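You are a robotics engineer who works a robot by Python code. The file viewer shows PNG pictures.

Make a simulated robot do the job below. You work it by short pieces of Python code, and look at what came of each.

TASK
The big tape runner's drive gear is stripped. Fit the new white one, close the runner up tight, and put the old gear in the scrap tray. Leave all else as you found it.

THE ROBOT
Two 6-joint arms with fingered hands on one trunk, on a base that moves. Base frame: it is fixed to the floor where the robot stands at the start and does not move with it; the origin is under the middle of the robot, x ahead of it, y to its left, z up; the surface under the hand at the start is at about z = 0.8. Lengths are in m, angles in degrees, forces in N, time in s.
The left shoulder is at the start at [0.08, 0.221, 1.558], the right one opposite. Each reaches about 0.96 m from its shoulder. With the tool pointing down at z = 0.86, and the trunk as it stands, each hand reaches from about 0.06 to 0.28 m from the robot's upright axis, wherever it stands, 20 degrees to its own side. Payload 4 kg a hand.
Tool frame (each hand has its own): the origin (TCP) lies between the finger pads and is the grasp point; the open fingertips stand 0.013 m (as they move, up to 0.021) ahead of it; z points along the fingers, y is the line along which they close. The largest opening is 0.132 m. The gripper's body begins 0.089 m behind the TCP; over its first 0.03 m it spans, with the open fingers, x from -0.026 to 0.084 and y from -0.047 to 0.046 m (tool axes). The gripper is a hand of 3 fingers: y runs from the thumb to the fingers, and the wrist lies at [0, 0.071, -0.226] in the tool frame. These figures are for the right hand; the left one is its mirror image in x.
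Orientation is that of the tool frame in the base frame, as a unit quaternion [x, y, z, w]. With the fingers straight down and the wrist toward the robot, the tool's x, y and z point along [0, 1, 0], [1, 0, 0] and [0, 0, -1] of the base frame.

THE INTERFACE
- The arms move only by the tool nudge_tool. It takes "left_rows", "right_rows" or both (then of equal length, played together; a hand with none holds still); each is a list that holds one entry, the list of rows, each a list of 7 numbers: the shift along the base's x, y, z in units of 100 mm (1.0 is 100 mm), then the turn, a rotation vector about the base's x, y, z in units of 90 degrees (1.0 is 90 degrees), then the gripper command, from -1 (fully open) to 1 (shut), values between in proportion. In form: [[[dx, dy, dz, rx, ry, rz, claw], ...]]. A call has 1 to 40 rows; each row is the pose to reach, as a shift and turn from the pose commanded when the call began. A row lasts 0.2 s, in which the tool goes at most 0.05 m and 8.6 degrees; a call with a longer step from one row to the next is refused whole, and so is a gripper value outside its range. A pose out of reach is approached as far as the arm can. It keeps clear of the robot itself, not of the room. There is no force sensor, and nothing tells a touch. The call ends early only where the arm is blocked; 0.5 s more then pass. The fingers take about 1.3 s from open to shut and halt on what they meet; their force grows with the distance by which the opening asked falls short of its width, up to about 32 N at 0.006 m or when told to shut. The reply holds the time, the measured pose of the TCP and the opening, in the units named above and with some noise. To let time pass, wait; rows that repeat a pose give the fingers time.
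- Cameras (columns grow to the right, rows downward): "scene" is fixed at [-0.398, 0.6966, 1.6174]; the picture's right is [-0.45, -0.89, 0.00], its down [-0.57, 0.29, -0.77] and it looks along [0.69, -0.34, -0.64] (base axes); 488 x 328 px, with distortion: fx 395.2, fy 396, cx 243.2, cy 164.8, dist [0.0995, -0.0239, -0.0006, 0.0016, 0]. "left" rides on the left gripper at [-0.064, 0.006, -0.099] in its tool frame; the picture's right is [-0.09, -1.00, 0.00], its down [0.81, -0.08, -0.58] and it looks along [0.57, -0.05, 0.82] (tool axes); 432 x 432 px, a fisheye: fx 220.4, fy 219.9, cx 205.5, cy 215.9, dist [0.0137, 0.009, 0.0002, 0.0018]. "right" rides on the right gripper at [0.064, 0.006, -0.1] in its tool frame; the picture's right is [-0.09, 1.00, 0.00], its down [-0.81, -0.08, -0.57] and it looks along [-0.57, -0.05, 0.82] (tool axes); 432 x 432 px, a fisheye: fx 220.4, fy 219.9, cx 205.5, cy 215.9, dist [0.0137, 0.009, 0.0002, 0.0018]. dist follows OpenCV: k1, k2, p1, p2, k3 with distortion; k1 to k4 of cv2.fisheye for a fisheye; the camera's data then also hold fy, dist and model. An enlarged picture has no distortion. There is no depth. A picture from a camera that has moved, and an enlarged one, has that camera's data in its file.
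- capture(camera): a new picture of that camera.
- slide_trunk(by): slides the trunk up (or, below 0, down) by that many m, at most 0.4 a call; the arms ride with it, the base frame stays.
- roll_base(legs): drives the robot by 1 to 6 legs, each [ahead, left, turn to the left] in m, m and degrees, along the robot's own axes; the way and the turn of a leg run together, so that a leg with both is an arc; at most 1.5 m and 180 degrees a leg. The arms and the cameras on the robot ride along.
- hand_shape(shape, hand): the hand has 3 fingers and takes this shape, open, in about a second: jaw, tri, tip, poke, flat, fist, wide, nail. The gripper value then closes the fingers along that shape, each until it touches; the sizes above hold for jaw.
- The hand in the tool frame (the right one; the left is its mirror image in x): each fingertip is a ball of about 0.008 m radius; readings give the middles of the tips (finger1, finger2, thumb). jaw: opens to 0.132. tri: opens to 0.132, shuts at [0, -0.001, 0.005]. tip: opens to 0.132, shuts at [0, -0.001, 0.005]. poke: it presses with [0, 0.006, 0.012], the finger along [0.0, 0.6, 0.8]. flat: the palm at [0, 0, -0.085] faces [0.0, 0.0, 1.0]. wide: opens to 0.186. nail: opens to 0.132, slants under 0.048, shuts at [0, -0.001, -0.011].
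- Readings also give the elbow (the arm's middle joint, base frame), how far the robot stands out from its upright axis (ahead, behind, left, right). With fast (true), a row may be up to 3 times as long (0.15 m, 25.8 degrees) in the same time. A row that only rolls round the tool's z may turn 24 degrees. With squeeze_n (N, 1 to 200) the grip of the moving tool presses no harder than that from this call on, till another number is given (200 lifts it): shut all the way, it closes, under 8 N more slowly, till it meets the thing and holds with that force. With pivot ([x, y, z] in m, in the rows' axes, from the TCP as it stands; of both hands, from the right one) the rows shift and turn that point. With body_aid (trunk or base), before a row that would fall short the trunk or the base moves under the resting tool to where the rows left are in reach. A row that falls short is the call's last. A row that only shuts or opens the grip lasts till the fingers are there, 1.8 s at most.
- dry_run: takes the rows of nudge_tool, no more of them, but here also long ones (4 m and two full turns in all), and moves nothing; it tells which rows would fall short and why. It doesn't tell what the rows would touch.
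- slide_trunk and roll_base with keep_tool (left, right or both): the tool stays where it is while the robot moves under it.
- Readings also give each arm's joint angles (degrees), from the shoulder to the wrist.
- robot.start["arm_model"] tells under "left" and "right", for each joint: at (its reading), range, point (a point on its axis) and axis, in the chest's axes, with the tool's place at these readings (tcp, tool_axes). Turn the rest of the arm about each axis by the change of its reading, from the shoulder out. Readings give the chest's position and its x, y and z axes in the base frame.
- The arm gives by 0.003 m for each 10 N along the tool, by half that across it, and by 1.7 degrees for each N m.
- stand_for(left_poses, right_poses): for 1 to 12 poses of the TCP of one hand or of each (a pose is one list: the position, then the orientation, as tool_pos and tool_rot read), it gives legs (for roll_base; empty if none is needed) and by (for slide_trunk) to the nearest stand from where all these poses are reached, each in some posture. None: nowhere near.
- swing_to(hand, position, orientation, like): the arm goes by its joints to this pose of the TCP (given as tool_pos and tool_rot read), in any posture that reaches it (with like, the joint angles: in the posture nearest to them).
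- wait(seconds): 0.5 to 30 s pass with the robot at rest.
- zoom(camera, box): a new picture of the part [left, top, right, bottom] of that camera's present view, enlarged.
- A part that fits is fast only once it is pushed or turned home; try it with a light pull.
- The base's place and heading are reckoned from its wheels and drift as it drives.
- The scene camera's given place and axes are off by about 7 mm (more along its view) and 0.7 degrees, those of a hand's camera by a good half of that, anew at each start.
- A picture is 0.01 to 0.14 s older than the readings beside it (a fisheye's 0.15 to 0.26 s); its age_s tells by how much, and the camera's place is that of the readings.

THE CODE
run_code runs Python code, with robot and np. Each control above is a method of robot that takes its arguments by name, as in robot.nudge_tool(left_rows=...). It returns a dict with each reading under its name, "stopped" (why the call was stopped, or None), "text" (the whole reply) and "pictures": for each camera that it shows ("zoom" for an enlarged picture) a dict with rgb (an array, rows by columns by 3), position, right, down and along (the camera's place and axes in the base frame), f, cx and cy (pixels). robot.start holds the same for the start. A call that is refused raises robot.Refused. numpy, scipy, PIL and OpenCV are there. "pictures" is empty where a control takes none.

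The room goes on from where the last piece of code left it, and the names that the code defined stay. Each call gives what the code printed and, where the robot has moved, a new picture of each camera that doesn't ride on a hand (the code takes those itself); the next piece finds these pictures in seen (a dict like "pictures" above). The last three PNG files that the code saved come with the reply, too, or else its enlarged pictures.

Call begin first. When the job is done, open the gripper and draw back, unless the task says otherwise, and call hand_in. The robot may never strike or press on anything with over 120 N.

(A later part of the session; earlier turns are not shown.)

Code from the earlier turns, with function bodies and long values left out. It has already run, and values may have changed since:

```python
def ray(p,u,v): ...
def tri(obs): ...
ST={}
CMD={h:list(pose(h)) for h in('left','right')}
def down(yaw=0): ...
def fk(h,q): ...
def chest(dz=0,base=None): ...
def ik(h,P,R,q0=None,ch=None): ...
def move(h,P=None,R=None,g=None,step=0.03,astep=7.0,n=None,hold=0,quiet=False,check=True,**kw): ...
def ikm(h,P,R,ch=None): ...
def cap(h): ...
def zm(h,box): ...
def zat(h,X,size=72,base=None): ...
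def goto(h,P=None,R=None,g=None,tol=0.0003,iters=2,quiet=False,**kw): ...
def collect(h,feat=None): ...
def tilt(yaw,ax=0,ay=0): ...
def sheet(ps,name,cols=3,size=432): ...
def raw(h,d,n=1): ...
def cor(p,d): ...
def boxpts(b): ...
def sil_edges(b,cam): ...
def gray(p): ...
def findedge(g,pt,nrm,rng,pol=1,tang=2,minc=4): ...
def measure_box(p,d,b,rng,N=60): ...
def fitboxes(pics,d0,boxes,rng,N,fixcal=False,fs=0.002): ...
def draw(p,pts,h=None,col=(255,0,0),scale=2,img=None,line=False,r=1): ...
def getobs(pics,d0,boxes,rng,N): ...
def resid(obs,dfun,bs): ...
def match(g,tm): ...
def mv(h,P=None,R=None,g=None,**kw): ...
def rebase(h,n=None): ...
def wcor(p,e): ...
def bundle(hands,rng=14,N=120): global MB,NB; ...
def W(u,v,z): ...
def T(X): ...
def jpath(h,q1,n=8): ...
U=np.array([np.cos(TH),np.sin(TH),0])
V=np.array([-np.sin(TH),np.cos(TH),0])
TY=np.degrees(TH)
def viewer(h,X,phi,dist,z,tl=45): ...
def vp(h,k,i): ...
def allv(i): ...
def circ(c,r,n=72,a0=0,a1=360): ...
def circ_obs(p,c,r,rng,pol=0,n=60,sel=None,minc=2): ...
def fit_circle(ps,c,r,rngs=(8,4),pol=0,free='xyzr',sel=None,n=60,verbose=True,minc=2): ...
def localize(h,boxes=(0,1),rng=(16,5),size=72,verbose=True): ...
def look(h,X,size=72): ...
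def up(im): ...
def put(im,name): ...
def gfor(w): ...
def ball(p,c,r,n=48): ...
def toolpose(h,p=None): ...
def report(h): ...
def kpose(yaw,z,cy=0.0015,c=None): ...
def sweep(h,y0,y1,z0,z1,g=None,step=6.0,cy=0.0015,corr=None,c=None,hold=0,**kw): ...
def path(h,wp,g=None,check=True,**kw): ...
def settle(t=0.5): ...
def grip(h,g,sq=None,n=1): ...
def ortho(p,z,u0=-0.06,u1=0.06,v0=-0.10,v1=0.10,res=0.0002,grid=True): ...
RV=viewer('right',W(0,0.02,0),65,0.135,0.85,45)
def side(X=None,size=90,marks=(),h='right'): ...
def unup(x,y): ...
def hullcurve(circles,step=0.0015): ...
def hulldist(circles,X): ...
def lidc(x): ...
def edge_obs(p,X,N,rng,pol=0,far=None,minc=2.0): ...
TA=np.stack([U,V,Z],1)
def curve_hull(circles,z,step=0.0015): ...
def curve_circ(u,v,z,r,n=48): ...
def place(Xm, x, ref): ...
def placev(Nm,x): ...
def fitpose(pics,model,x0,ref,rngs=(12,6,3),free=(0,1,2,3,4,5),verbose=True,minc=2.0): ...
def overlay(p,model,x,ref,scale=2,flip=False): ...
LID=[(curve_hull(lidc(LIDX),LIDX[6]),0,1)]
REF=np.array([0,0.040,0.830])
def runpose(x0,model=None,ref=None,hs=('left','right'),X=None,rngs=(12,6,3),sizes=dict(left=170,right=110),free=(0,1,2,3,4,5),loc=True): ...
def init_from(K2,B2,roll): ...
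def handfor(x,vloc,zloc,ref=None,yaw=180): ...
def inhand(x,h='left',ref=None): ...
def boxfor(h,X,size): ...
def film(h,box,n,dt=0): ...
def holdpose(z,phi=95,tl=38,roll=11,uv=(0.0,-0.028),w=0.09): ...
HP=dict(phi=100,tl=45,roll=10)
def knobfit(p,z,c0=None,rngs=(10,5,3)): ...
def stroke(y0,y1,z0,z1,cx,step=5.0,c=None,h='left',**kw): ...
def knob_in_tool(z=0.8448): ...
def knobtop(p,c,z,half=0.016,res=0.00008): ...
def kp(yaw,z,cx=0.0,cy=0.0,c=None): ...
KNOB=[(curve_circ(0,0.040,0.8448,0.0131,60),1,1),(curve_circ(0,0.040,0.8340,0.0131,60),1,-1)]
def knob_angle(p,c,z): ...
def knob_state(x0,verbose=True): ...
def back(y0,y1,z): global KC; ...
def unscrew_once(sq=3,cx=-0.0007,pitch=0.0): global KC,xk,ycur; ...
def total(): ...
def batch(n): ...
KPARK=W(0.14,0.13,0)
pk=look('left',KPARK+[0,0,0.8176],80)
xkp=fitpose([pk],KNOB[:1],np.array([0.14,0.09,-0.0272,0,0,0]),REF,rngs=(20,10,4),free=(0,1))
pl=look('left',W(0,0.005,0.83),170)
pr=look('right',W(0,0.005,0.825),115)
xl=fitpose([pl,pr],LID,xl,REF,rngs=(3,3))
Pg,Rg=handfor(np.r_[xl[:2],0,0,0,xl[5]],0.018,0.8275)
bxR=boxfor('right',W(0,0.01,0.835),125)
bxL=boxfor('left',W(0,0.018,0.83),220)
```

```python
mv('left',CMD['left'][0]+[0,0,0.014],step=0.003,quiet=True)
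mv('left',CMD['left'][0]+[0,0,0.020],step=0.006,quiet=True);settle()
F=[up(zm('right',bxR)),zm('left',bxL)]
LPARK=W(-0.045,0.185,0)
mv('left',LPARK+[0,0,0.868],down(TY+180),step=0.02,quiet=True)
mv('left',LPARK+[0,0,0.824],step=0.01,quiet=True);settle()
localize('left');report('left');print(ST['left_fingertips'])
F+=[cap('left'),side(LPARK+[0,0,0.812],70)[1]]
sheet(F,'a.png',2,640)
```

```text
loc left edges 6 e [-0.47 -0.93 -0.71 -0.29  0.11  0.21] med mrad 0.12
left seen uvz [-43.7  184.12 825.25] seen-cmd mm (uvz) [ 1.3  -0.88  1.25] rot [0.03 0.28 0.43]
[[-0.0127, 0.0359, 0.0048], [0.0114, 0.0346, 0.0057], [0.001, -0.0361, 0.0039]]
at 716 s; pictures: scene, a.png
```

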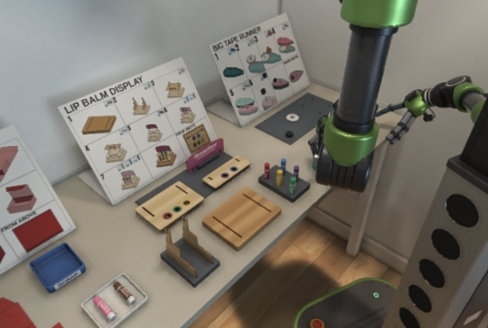

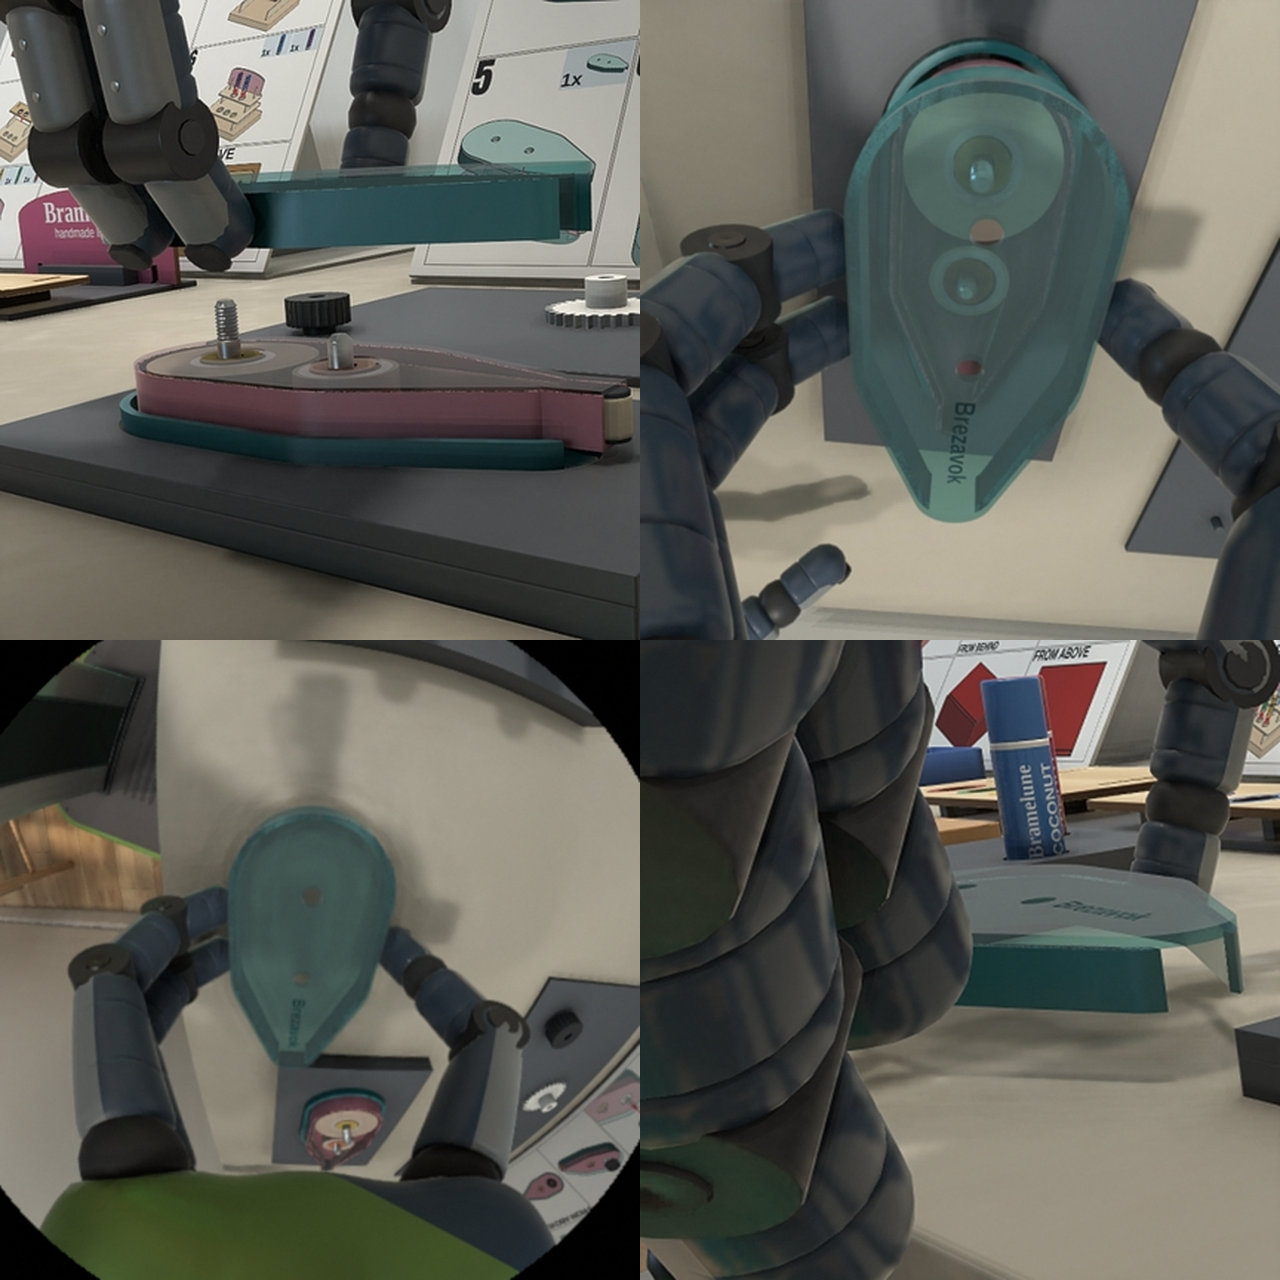

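```python
mv('left',LPARK+[0,0,0.8140],step=0.003,quiet=True);settle()
localize('left');report('left')
F=[side(LPARK+[0,0,0.812],70)[1]]
grip('left',gfor(0.070));settle()
F+=[side(LPARK+[0,0,0.812],70)[1]]
mv('left',LPARK+[0,0,0.875],step=0.012,quiet=True);settle()
localize('left')
pl=look('left',LPARK+[0,0,0.814],170)
xlp=fitpose([pl],LID,np.array([-0.045,0.167,-0.016,0,0,0]),REF,rngs=(12,6,3),free=(0,1,2,5))
F+=[overlay(pl,LID,xlp,REF)]
sheet(F,'a.png',2,600)
mv('left',W(0,0.0,0.89),step=0.025,quiet=True);settle()
localize('left');localize('right')
CV=[look('left',W(0,0.035,0.825),100),look('left',W(0,-0.025,0.825),110),look('right',W(0,0.03,0.825),72),look('right',W(0,-0.03,0.825),80)]
sheet([CV[0],CV[1],up(CV[2]),up(CV[3])],'b.png',2,700)
```

```text
loc left edges 6 e [-0.68 -0.99  0.52  0.86 -1.2  -0.5 ] med mrad 0.12
left seen uvz [-43.94 185.05 815.22] seen-cmd mm (uvz) [1.06 0.05 1.22] rot [0.   0.25 0.42]
left grip 0.0688 [[-0.0127, 0.0414, 0.0045], [0.0126, 0.0423, 0.005], [-0.0001, -0.0443, 0.0032]] None
loc left edges 18 e [ 0.48 -1.33 -0.27 -0.32 -1.14  2.86] med mrad 0.1
pose shift mm [-43.96 167.46 -16.86] rot deg [0.   0.   0.52] n 169 med 0.035
loc left edges 13 e [-0.64  0.02  0.05  0.28 -0.58  0.59] med mrad 0.14
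loc right edges 23 e [-0.77  2.33  1.35 -2.52  0.08 -3.68] med mrad 0.15
at 724 s; pictures: scene, a.png, b.png
```

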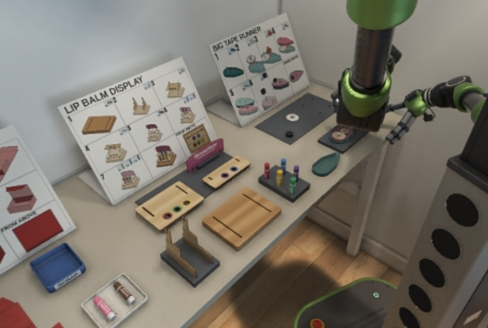

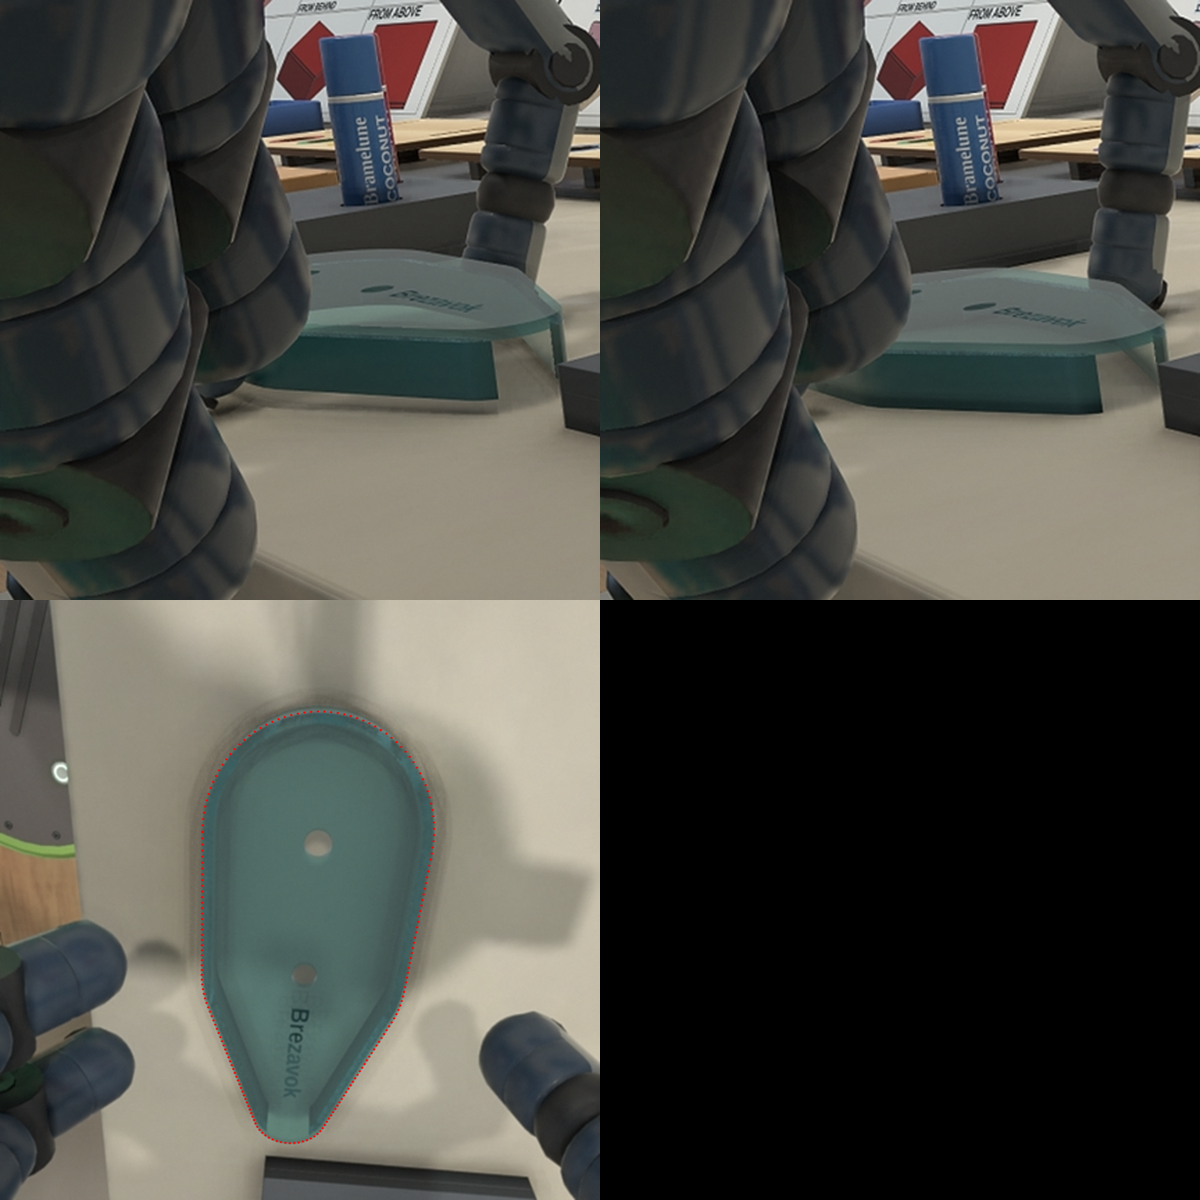

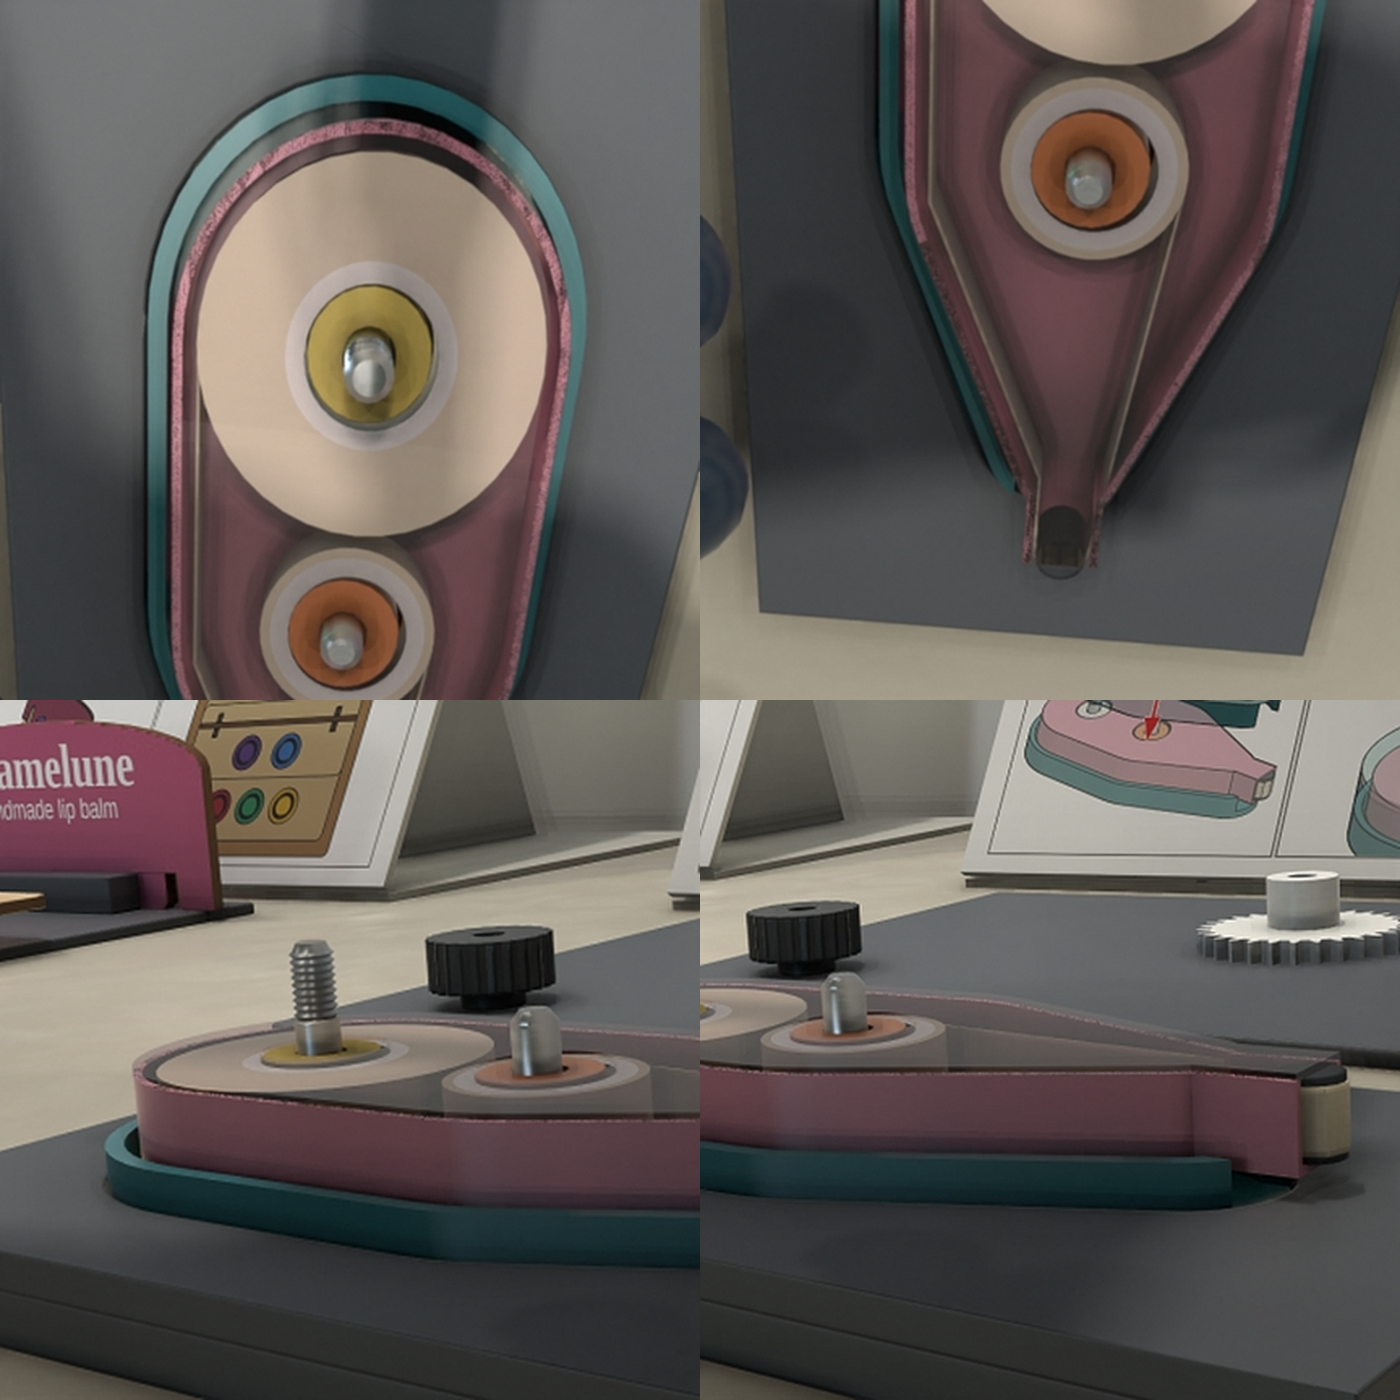

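```python
s7=432/700
def L(x,y): return x*s7-0.2,y*s7-0.2
def Rr(x,y): return 431.2-x*s7,431.2-y*s7
TA_,e=tri([(CV[0],*L(369,380)),(CV[2],*Rr(313,942-700))]);print('postA top',T(TA_)*1000,e)
TB_,e=tri([(CV[0],*L(341,654)),(CV[1],*L(1088-700,194)),(CV[2],*Rr(533,1008-700)),(CV[3],*Rr(843-700,975-700))]);print('postB top',T(TB_)*1000,e)
c1,r1=fit_circle([CV[0],CV[2]],W(0,0.040,0.825),0.0221,pol=-1)
c2,r2=fit_circle([CV[0],CV[2]],W(0,0.040,0.826),0.0078,pol=0,rngs=(6,3))
o=np.maximum(ortho(CV[0],0.826,-0.04,0.04,-0.075,0.075,0.00012),ortho(CV[1],0.826,-0.04,0.04,-0.075,0.075,0.00012));put(o,'a.png')
def onu(p,x,y,u):
    o,w=ray(p,x,y); o_,w_=T(o),w@TA; return (o_+w_*(u-o_[0])/w_[0])*1000
print('cassette top',onu(CV[2],*Rr(350,1111-700),-0.0246),'base wall top outer',onu(CV[2],*Rr(350,1202-700),-0.0288),'bottom',onu(CV[2],*Rr(350,1246-700),-0.0288))
print('nose top',onu(CV[3],*Rr(1290-700,1080-700),-0.0065),'nose bottom',onu(CV[3],*Rr(1290-700,1178-700),-0.0065))
put(side(W(-0.025,0.0,0.822),36)[1],'b.png')
```

```text
postA top [  0.208   40.457  839.9746] [np.float64(4.3410652672662314e-05), np.float64(4.3410652672676124e-05)]
postB top [  0.3672   4.3089 833.2917] [np.float64(0.00024326925559479777), np.float64(0.0005065688337519984), np.float64(0.00042053107448180986), np.float64(0.0003237951370861454)]
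circle [ 0.4455 -0.0883  0.8249] uv [  0.69  40.17 824.9 ] r 22.12 n 118 med 0.069
circle [ 0.4454 -0.0883  0.825 ] uv [  0.63  40.22 825.03] r 8.55 n 111 med 0.068
cassette top [-24.6     11.9961 825.3457] base wall top outer [-28.8      9.0495 816.1482] bottom [-28.8      9.6339 811.0113]
nose top [ -6.5    -62.3248 826.2596] nose bottom [ -6.5    -62.0241 815.2036]
at 724 s; pictures: a.png, b.png
```

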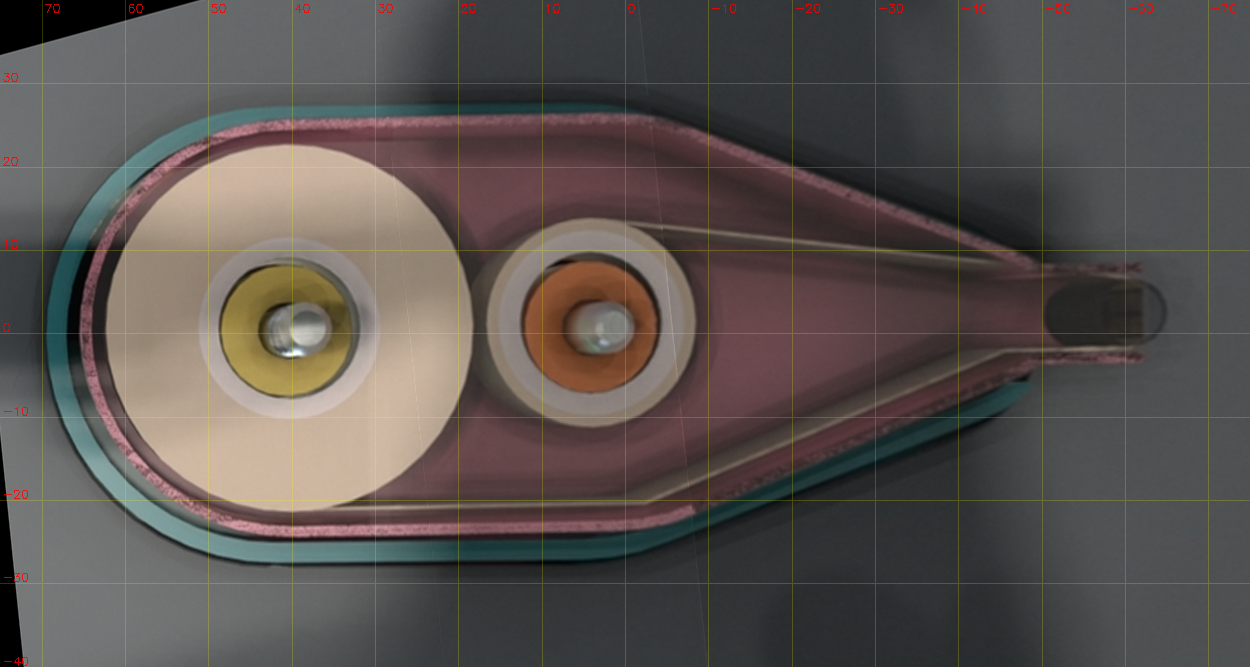

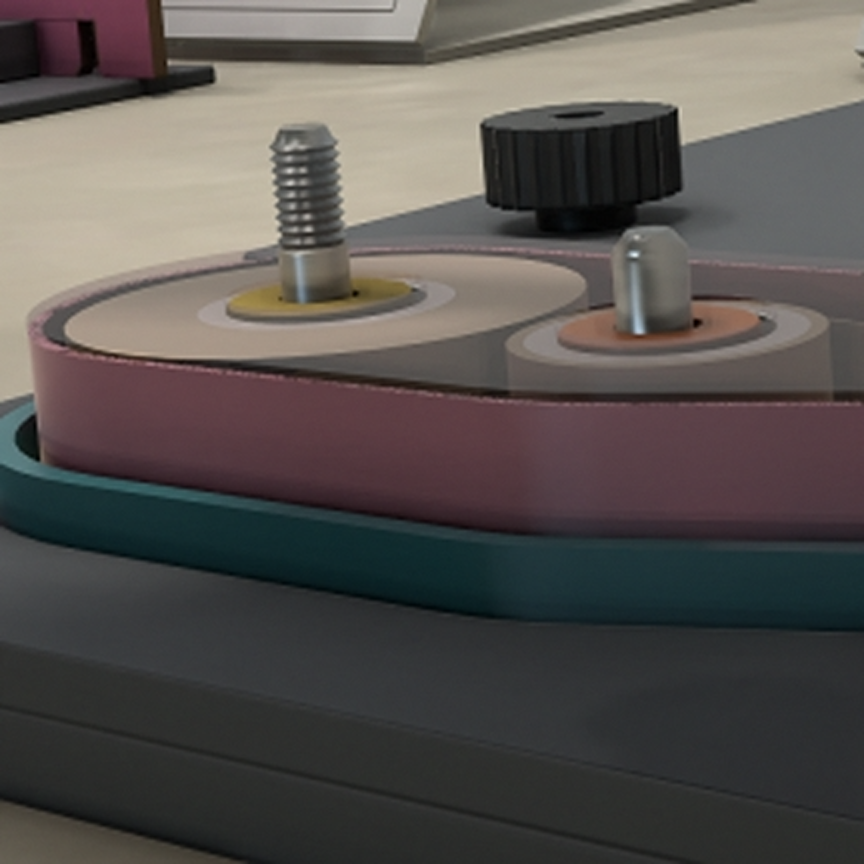

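```python
CASS=[(curve_circ(0,0.040,0.825,0.0221,60),-1,None),(curve_circ(0,0.0035,0.825,0.0125,40),-1,None),(curve_circ(0,0.0035,0.825,0.0110,40),0,None)]
for rr in (0.0125,0.011): fit_circle(CV[:2],W(0.0013,0.004,0.825),rr,pol=0,free='xyr',rngs=(3,3))
CASS=CASS[:2]
xc=fitpose(CV[:2],CASS,np.array([0.0007,0.0002,0,0,0,0.02]),REF,rngs=(4,3),free=(0,1,5))
Pg,Rg=handfor(xc,0.020,0.8273)
mv('left',Pg+[0,0,0.025],Rg,g=gfor(0.066),step=0.015,quiet=True);mv('left',Pg,step=0.005,quiet=True);settle()
localize('left');report('left')
grip('left',1,3);settle();print(ST['left_grip_width'],ST['left_fingertips'])
F=[up(zm('right',bxR)),zm('left',bxL)]
CPICK=[CMD['left'][0].copy(),CMD['left'][1]]
mv('left',CMD['left'][0]+[0,0,0.005],step=0.002);settle();print(ST['left_fingertips'])
sheet(F+[up(zm('right',bxR)),zm('left',bxL)],'a.png',2,700)
```

```text
circle [ 0.459  -0.1222  0.825 ] uv [  1.4    3.74 825.  ] r 12.59 n 103 med 0.013
circle [ 0.459  -0.1222  0.825 ] uv [  1.4    3.74 825.  ] r 11.17 n 107 med 0.018
pose shift mm [0.72 0.17 0.  ] rot deg [0.   0.   1.05] n 145 med 0.064
loc left edges 15 e [-0.13 -0.49 -0.42  0.96  0.45 -0.42] med mrad 0.1
left seen uvz [  2.2   19.74 828.61] seen-cmd mm (uvz) [ 1.12 -0.44  1.31] rot [0.12 0.14 0.27]
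left grip 0.0464 [[-0.0126, 0.0355, 0.0053], [0.0118, 0.0345, 0.0054], [0.0001, -0.0276, 0.0039]] None
0.0463 [[-0.0126, 0.0355, 0.0053], [0.0118, 0.0345, 0.0054], [-0.0001, -0.0272, 0.0047]]
left at [ 0.4536 -0.1056  0.8327] err mm [0.7 1.3 0.4] rot err [0.06 0.09 0.23] w 0.041 t 730.6
[[-0.0118, 0.0327, 0.0045], [0.0117, 0.0327, 0.005], [0.0, -0.0255, 0.0043]]
at 731 s; pictures: scene, a.png
```

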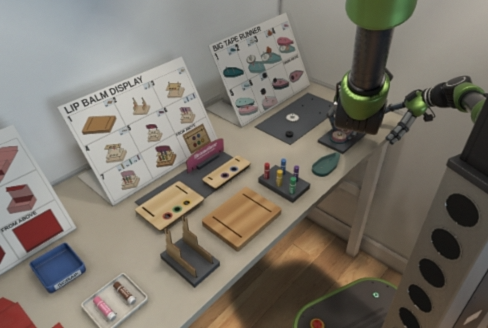

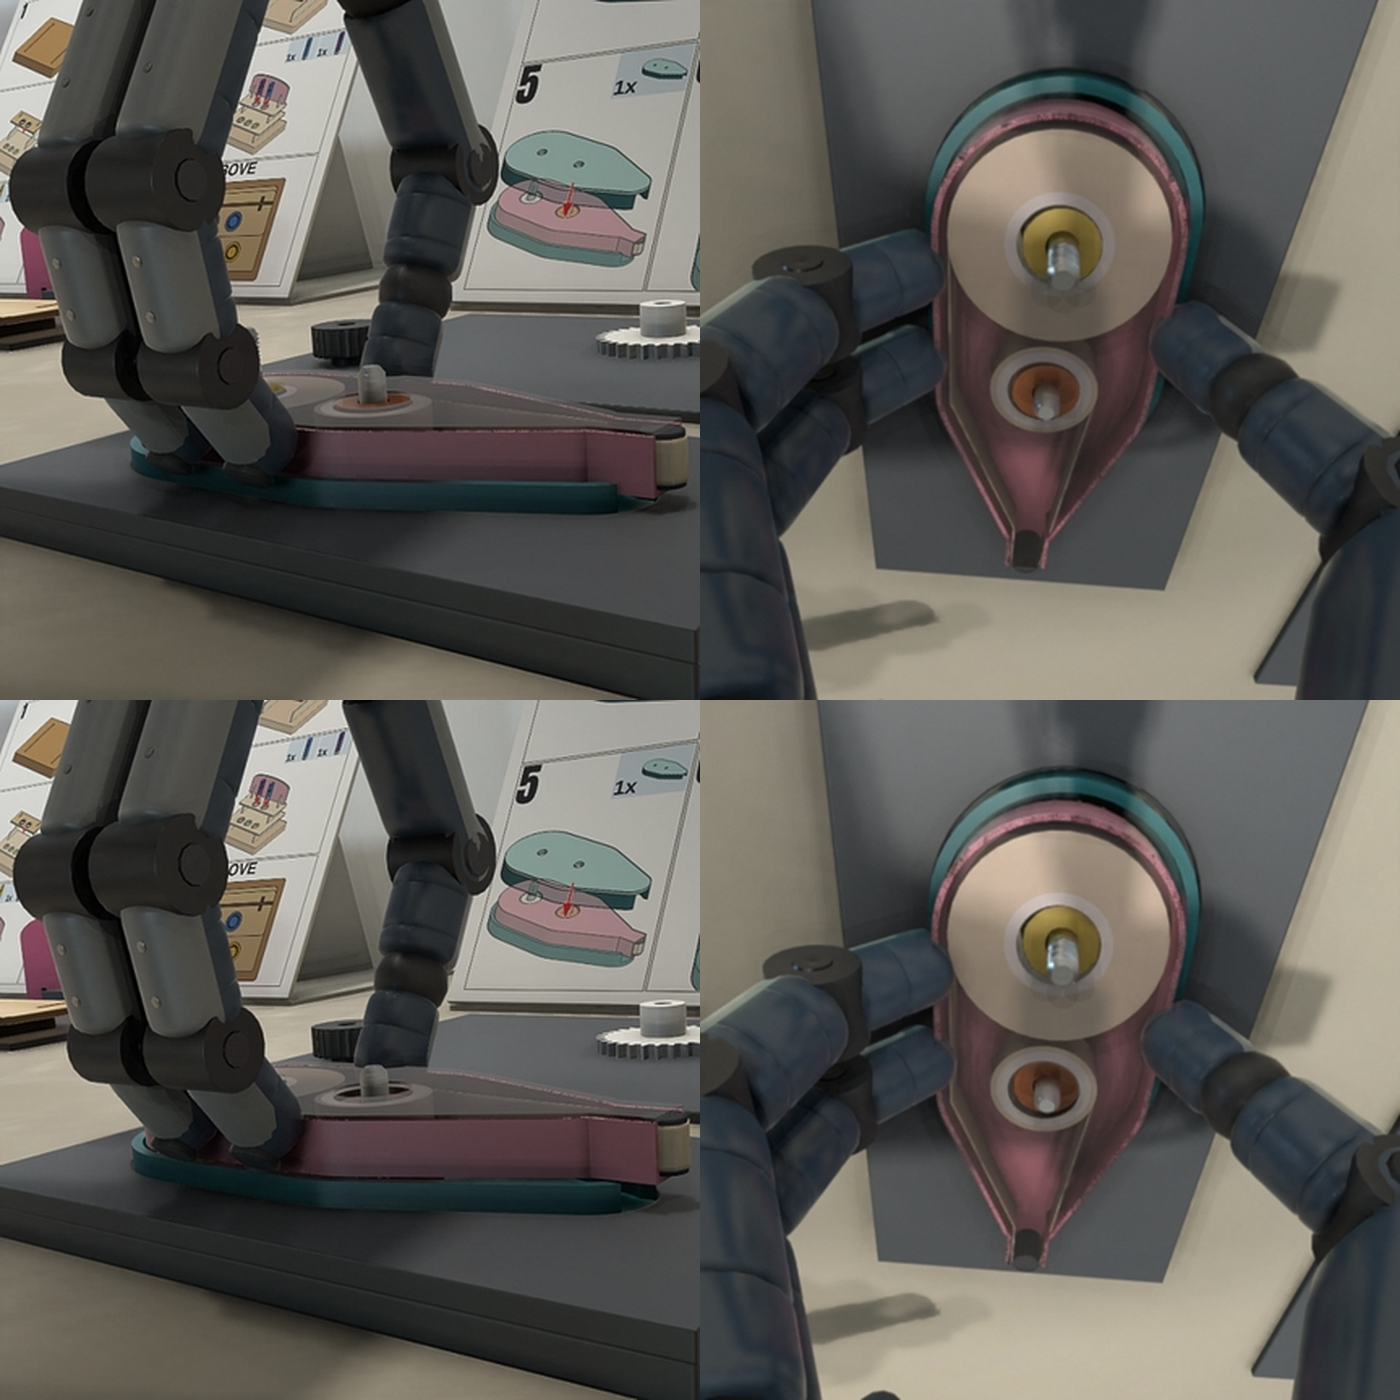

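```python
localize('left');localize('right');P,R=report('left');print(ST['left_fingertips'])
CASS2=CASS+[(curve_hull([(0,0.040,0.025),(0,0.0011,0.025)],0.8255),0,1)]
ps=[look('left',W(0,0.02,0.828),150),look('right',W(0,0.01,0.828),100)]
x=fitpose(ps,CASS,xc+[0,0,0.003,0,0,0],REF,rngs=(8,4,3));inhand(x)
settle(2);print(ST['left_fingertips'])
ps=[look('left',W(0,0.02,0.828),150),look('right',W(0,0.01,0.828),100)]
x=fitpose(ps,CASS,x,REF,rngs=(8,4,3));inhand(x)
tips=P+R.apply(np.array(ST['left_fingertips']));ims=[]
for p in ps:
    im=overlay(p,CASS,x,REF)
    for t in tips: im=draw(p,ball(p,t,0.008),img=im,line=True,col=(255,255,0))
    ims.append(im)
put(ims[0],'a.png');put(up(ims[1]),'b.png')
```

```text
loc left edges 15 e [-0.8   0.1   0.24  1.08  0.19  1.1 ] med mrad 0.11
loc right edges 24 e [-0.45  1.92  1.18 -2.07  0.51 -3.49] med mrad 0.14
left seen uvz [  2.52  19.83 832.98] seen-cmd mm (uvz) [ 1.43 -0.34  0.68] rot [0.12 0.13 0.28]
[[-0.0118, 0.0327, 0.0045], [0.0117, 0.0327, 0.005], [0.0, -0.0255, 0.0043]]
pose shift mm [-1.3  -0.5   2.09] rot deg [-0.2   0.33  0.69] n 160 med 0.078
  in hand: ref [-19.75   3.36   0.94] rot [-0.26  0.36  0.64] hand err [ 1.4 -0.3  0.7] w 0.0416 t 731.2
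[[-0.0118, 0.0327, 0.0045], [0.0117, 0.0327, 0.005], [0.0, -0.0255, 0.0043]]
pose shift mm [-1.32 -0.47  2.19] rot deg [-0.13  0.22  0.73] n 162 med 0.065
  in hand: ref [-19.78   3.38   0.75] rot [-0.14  0.29  0.61] hand err [ 1.4 -0.3  0.6] w 0.0416 t 733.2
at 733 s; pictures: scene, a.png, b.png
```

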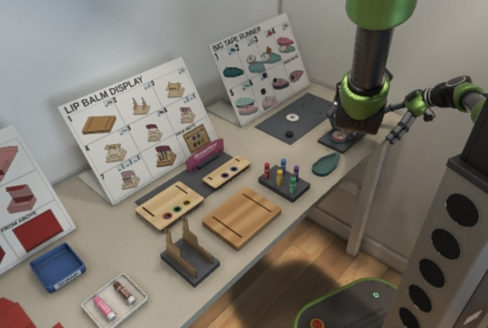

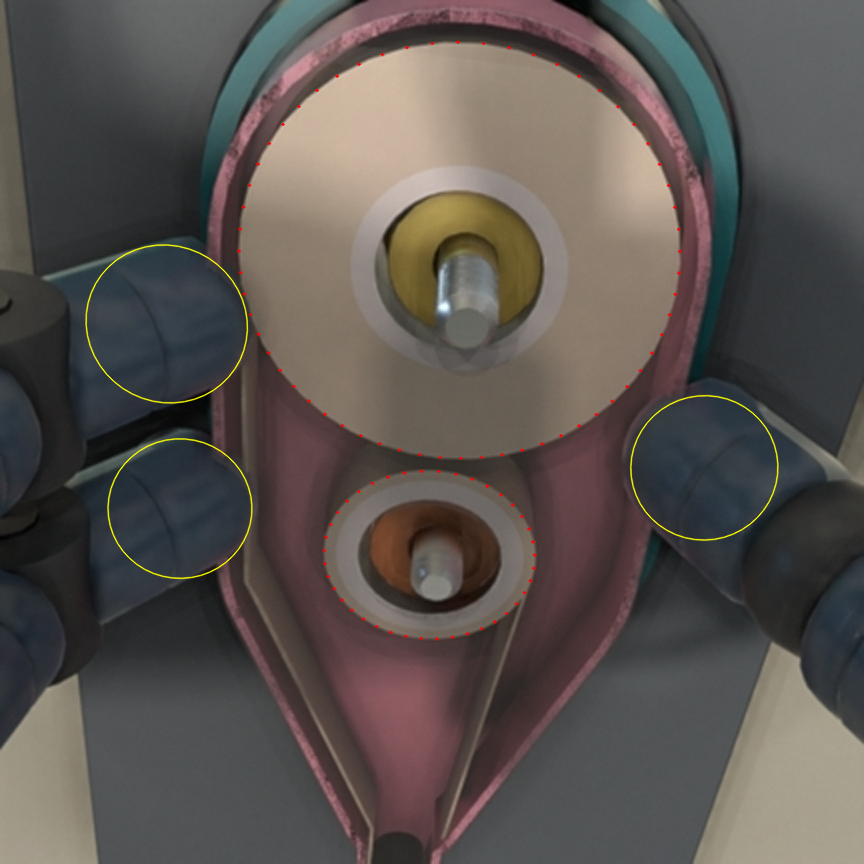

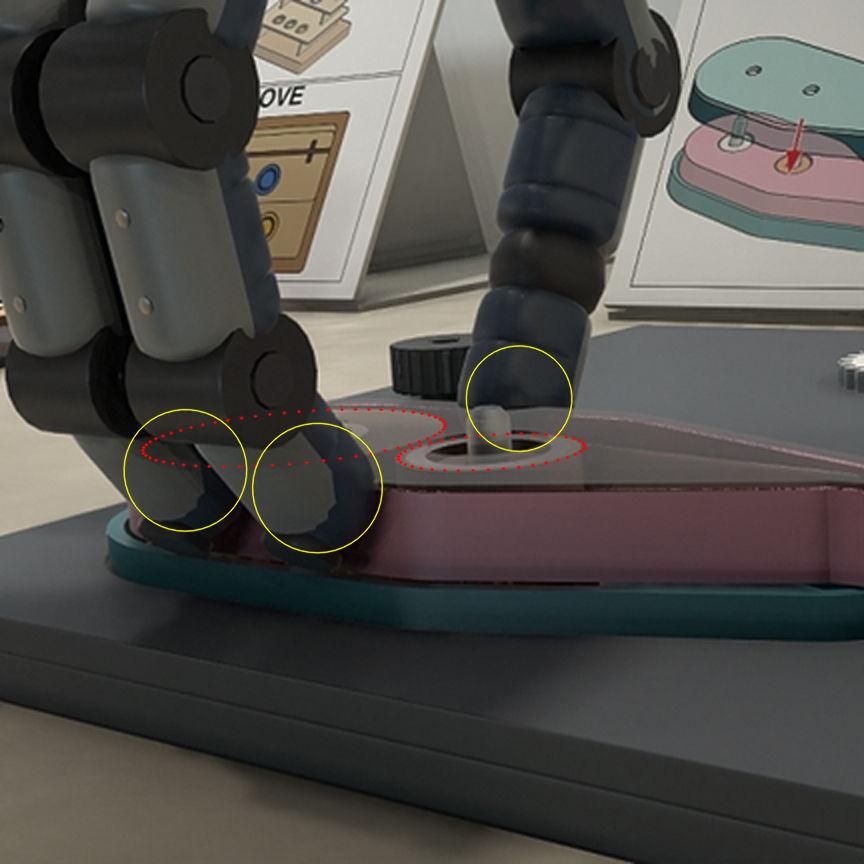

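```python
mv('left',CMD['left'][0]+U*0.0013+[0,0,-0.0055],step=0.001,quiet=True);settle(1)
localize('left',verbose=False);print(ST['left_fingertips'])
ps=[look('left',W(0,0.02,0.828),150),look('right',W(0,0.01,0.828),100)]
x=fitpose(ps,CASS,np.zeros(6),REF,rngs=(12,6,3));inhand(x)
mv('left',CMD['left'][0]+[0,0,0.007],step=0.002,quiet=True);settle()
localize('left',verbose=False);print(ST['left_fingertips'])
ps=[look('left',W(0,0.02,0.828),150),look('right',W(0,0.01,0.828),100)]
x=fitpose(ps,CASS,x+[0,0,0.005,0,0,0],REF,rngs=(12,6,3));inhand(x)
sheet([overlay(ps[0],CASS,x,REF),overlay(ps[1],CASS,x,REF,flip=True)],'a.png',2,700)
```

```text
[[-0.0118, 0.0327, 0.0045], [0.0117, 0.0327, 0.005], [0.0001, -0.0259, 0.0041]]
pose shift mm [-0.23 -0.43 -0.12] rot deg [-0.16  0.33  0.78] n 163 med 0.083
  in hand: ref [-19.14   3.24  -0.24] rot [-0.13  0.29  0.56] hand err [1.1 0.3 2.8] w 0.0432 t 736.0
[[-0.0119, 0.0322, 0.0055], [0.0117, 0.0327, 0.005], [-0.0002, -0.0245, 0.004]]
pose shift mm [-0.49 -0.91  5.15] rot deg [0.99 0.05 0.69] n 163 med 0.067
  in hand: ref [-19.08   3.28  -0.14] rot [ 0.04 -0.85  0.63] hand err [ 0.8 -0.1  1.2] w 0.0423 t 737.7
at 738 s; pictures: scene, a.png
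```

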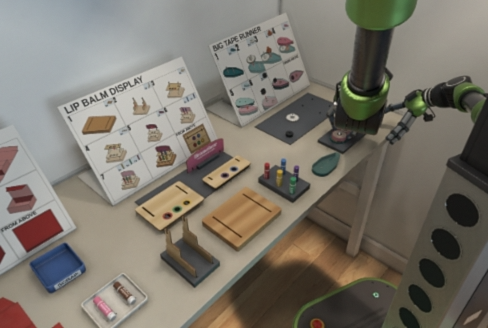

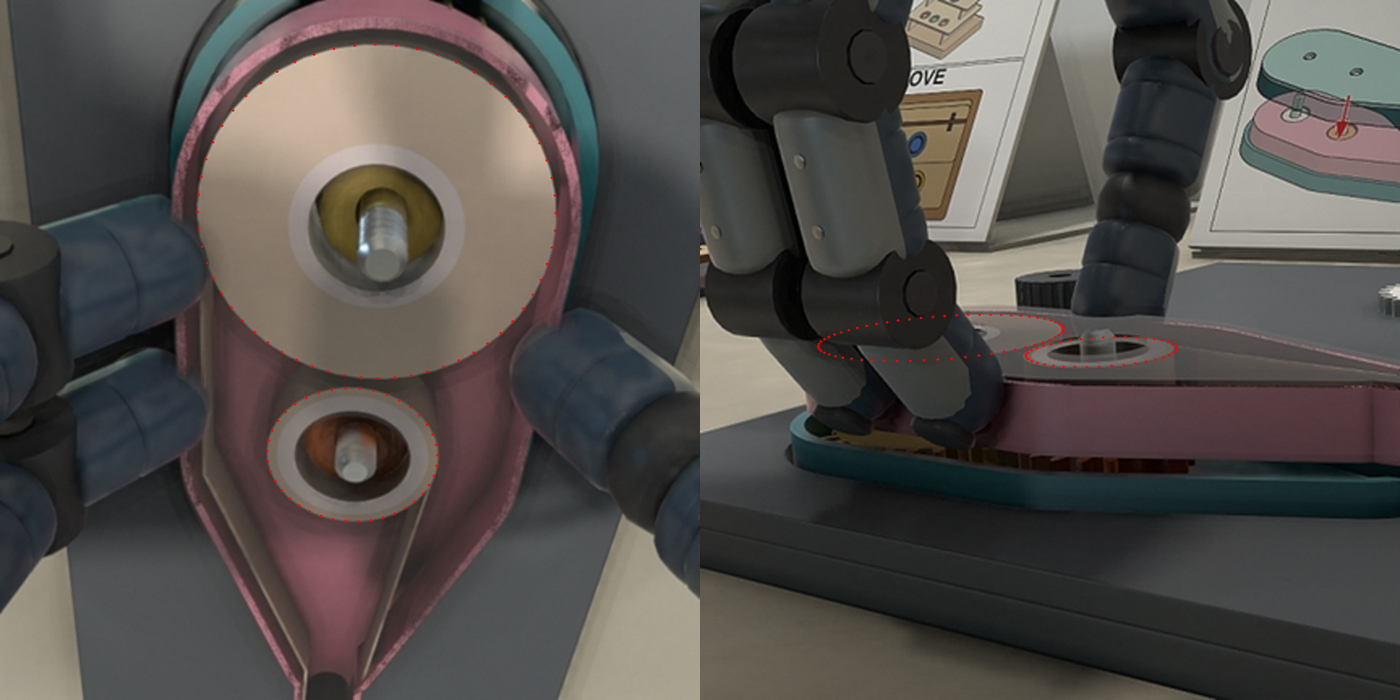

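```python
mv('left',CMD['left'][0]+U*0.0004+V*0.0008+[0,0,0.001],n=1,quiet=True)
mv('left',CMD['left'][0]+[0,0,0.008],step=0.002,quiet=True);settle()
F=[up(zm('right',bxR)),zm('left',bxL)];print(ST['left_fingertips'])
mv('left',CMD['left'][0]+[0,0,0.020],step=0.004,quiet=True);settle()
localize('left',verbose=False);print(ST['left_fingertips'])
ps=[look('left',W(0,0.02,0.86),150),look('right',W(0,0.01,0.86),100)]
x=fitpose(ps[:1],CASS,x+[0.0004,0.0008,0.029,0,0,0],REF,rngs=(12,6,3),free=(0,1,2,5));inhand(x)
sheet(F+[up(zm('right',bxR)),overlay(ps[0],CASS,x,REF)],'a.png',2,700)
```

```text
[[-0.0119, 0.0322, 0.0055], [0.0117, 0.0327, 0.005], [-0.0002, -0.0245, 0.004]]
[[-0.0119, 0.0322, 0.0055], [0.0117, 0.0327, 0.005], [-0.0002, -0.0245, 0.004]]
pose shift mm [ 0.36 -0.64 33.81] rot deg [0.99 0.05 0.73] n 100 med 0.057
  in hand: ref [-19.1    3.25  -0.21] rot [ 0.02 -0.83  0.58] hand err [ 1.3 -0.6  0.7] w 0.0423 t 741.6
at 742 s; pictures: scene, a.png
```

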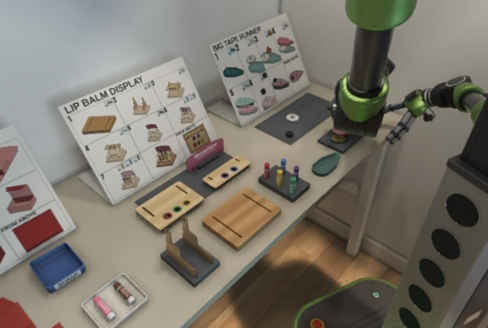

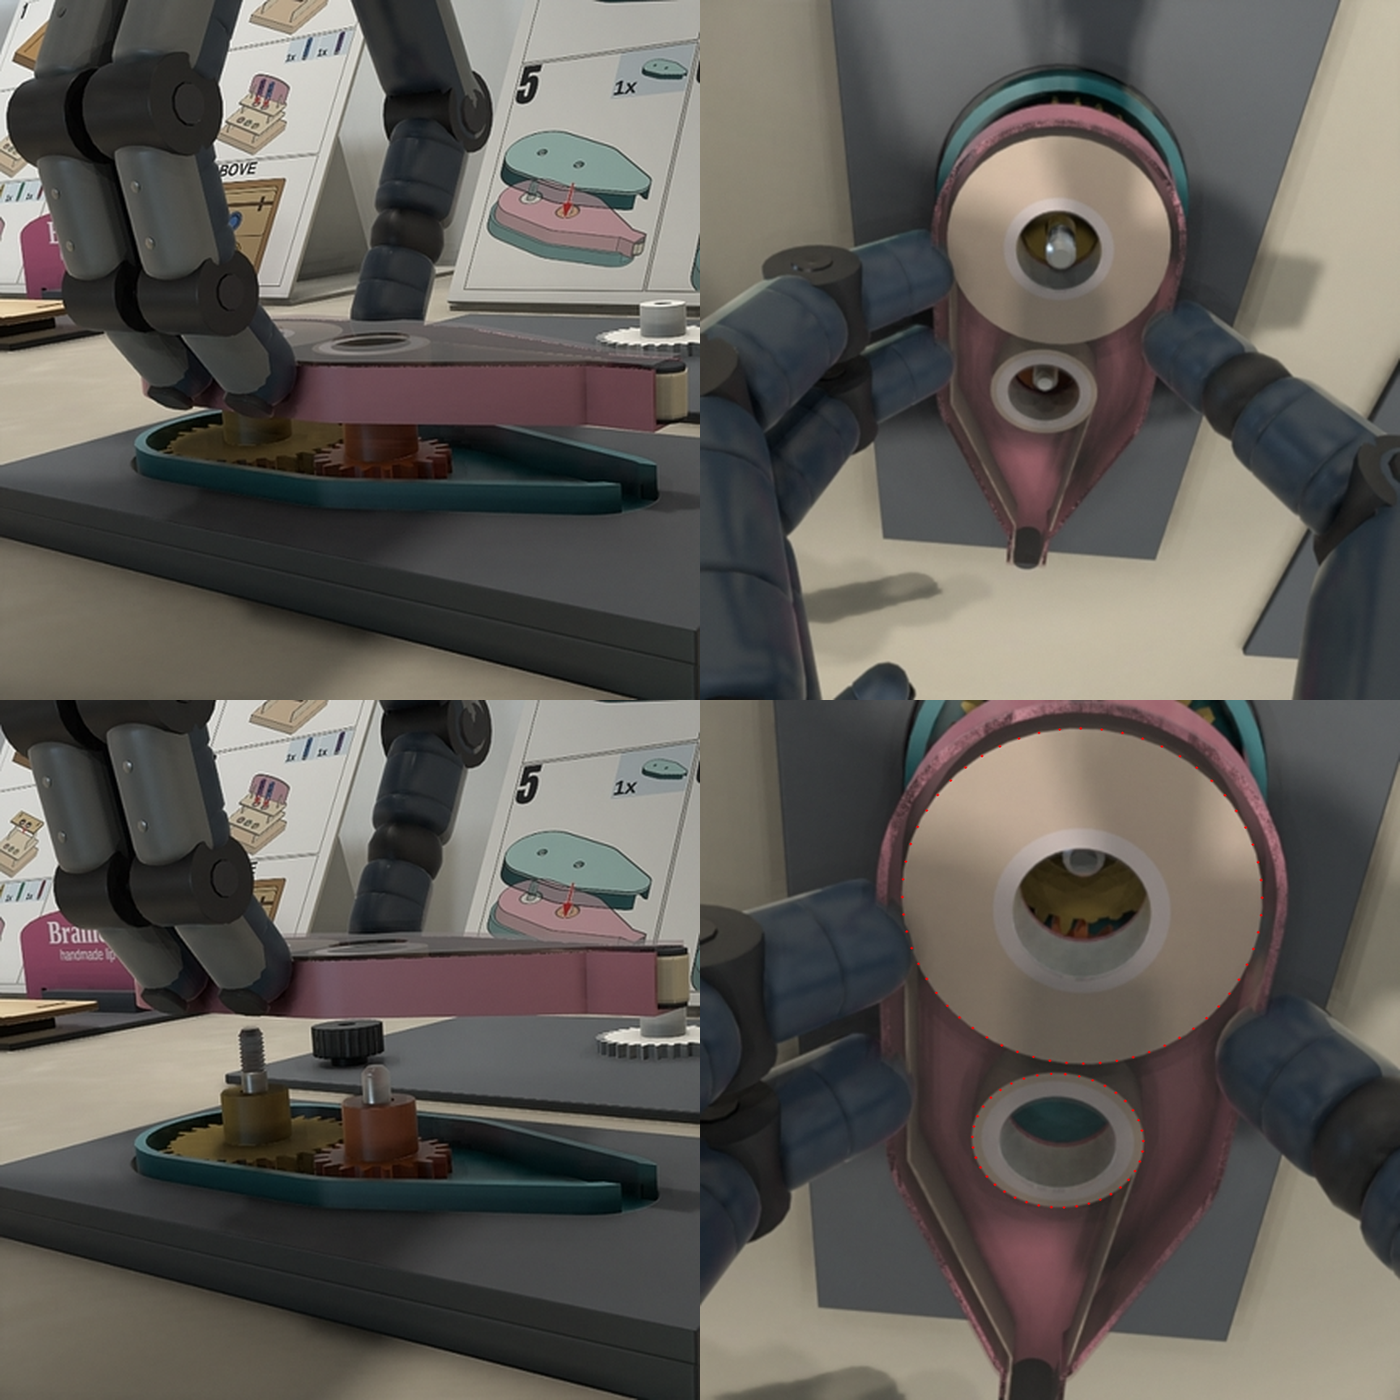

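```python
mv('left',CMD['left'][0]+[0,0,0.006],step=0.004,quiet=True)
CPARK=W(0.052,0.19,0)
mv('left',CPARK+[0,0,0.868],down(TY+180),step=0.015,quiet=True)
mv('left',CPARK+[0,0,0.822],step=0.008,quiet=True);settle()
localize('left');report('left');print(ST['left_fingertips'])
F=[cap('left'),side(CPARK+[0,0,0.812],60)[1]]
mv('left',CPARK+[0,0,0.8135],step=0.002,quiet=True);settle()
localize('left');report('left')
F+=[side(CPARK+[0,0,0.812],60)[1]]
grip('left',gfor(0.064));settle()
mv('left',CPARK+[0,0,0.875],step=0.012,quiet=True);settle()
localize('left')
pl=look('left',CPARK+[0,0,0.812],170)
xcp=fitpose([pl],CASS,np.array([0.0495,0.169,-0.015,0,0,0.01]),REF,rngs=(14,6,3),free=(0,1,2,5))
sheet(F+[overlay(pl,CASS,xcp,REF)],'a.png',2,640)
```

```text
loc left edges 7 e [ 0.48 -1.6   1.1   0.57 -0.96 -1.59] med mrad 0.17
left seen uvz [ 53.43 189.49 823.87] seen-cmd mm (uvz) [ 1.43 -0.51  1.87] rot [0.33 0.03 0.25]
[[-0.0119, 0.0322, 0.0055], [0.0117, 0.0327, 0.005], [-0.0002, -0.0245, 0.004]]
loc left edges 6 e [-0.4  -0.98  0.77 -1.11 -0.33 -1.25] med mrad 0.13
left seen uvz [ 52.99 191.09 815.36] seen-cmd mm (uvz) [0.99 1.09 1.86] rot [0.3  0.08 0.23]
left grip 0.0636 [[-0.0126, 0.0408, 0.0054], [0.0119, 0.0397, 0.0057], [0.0005, -0.0409, 0.003]] None
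loc left edges 18 e [-0.83 -0.7   1.4   1.62 -1.41  0.68] med mrad 0.14
pose shift mm [ 49.47 170.04 -14.55] rot deg [ 0.    0.   -0.21] n 100 med 0.048
at 753 s; pictures: scene, a.png
```

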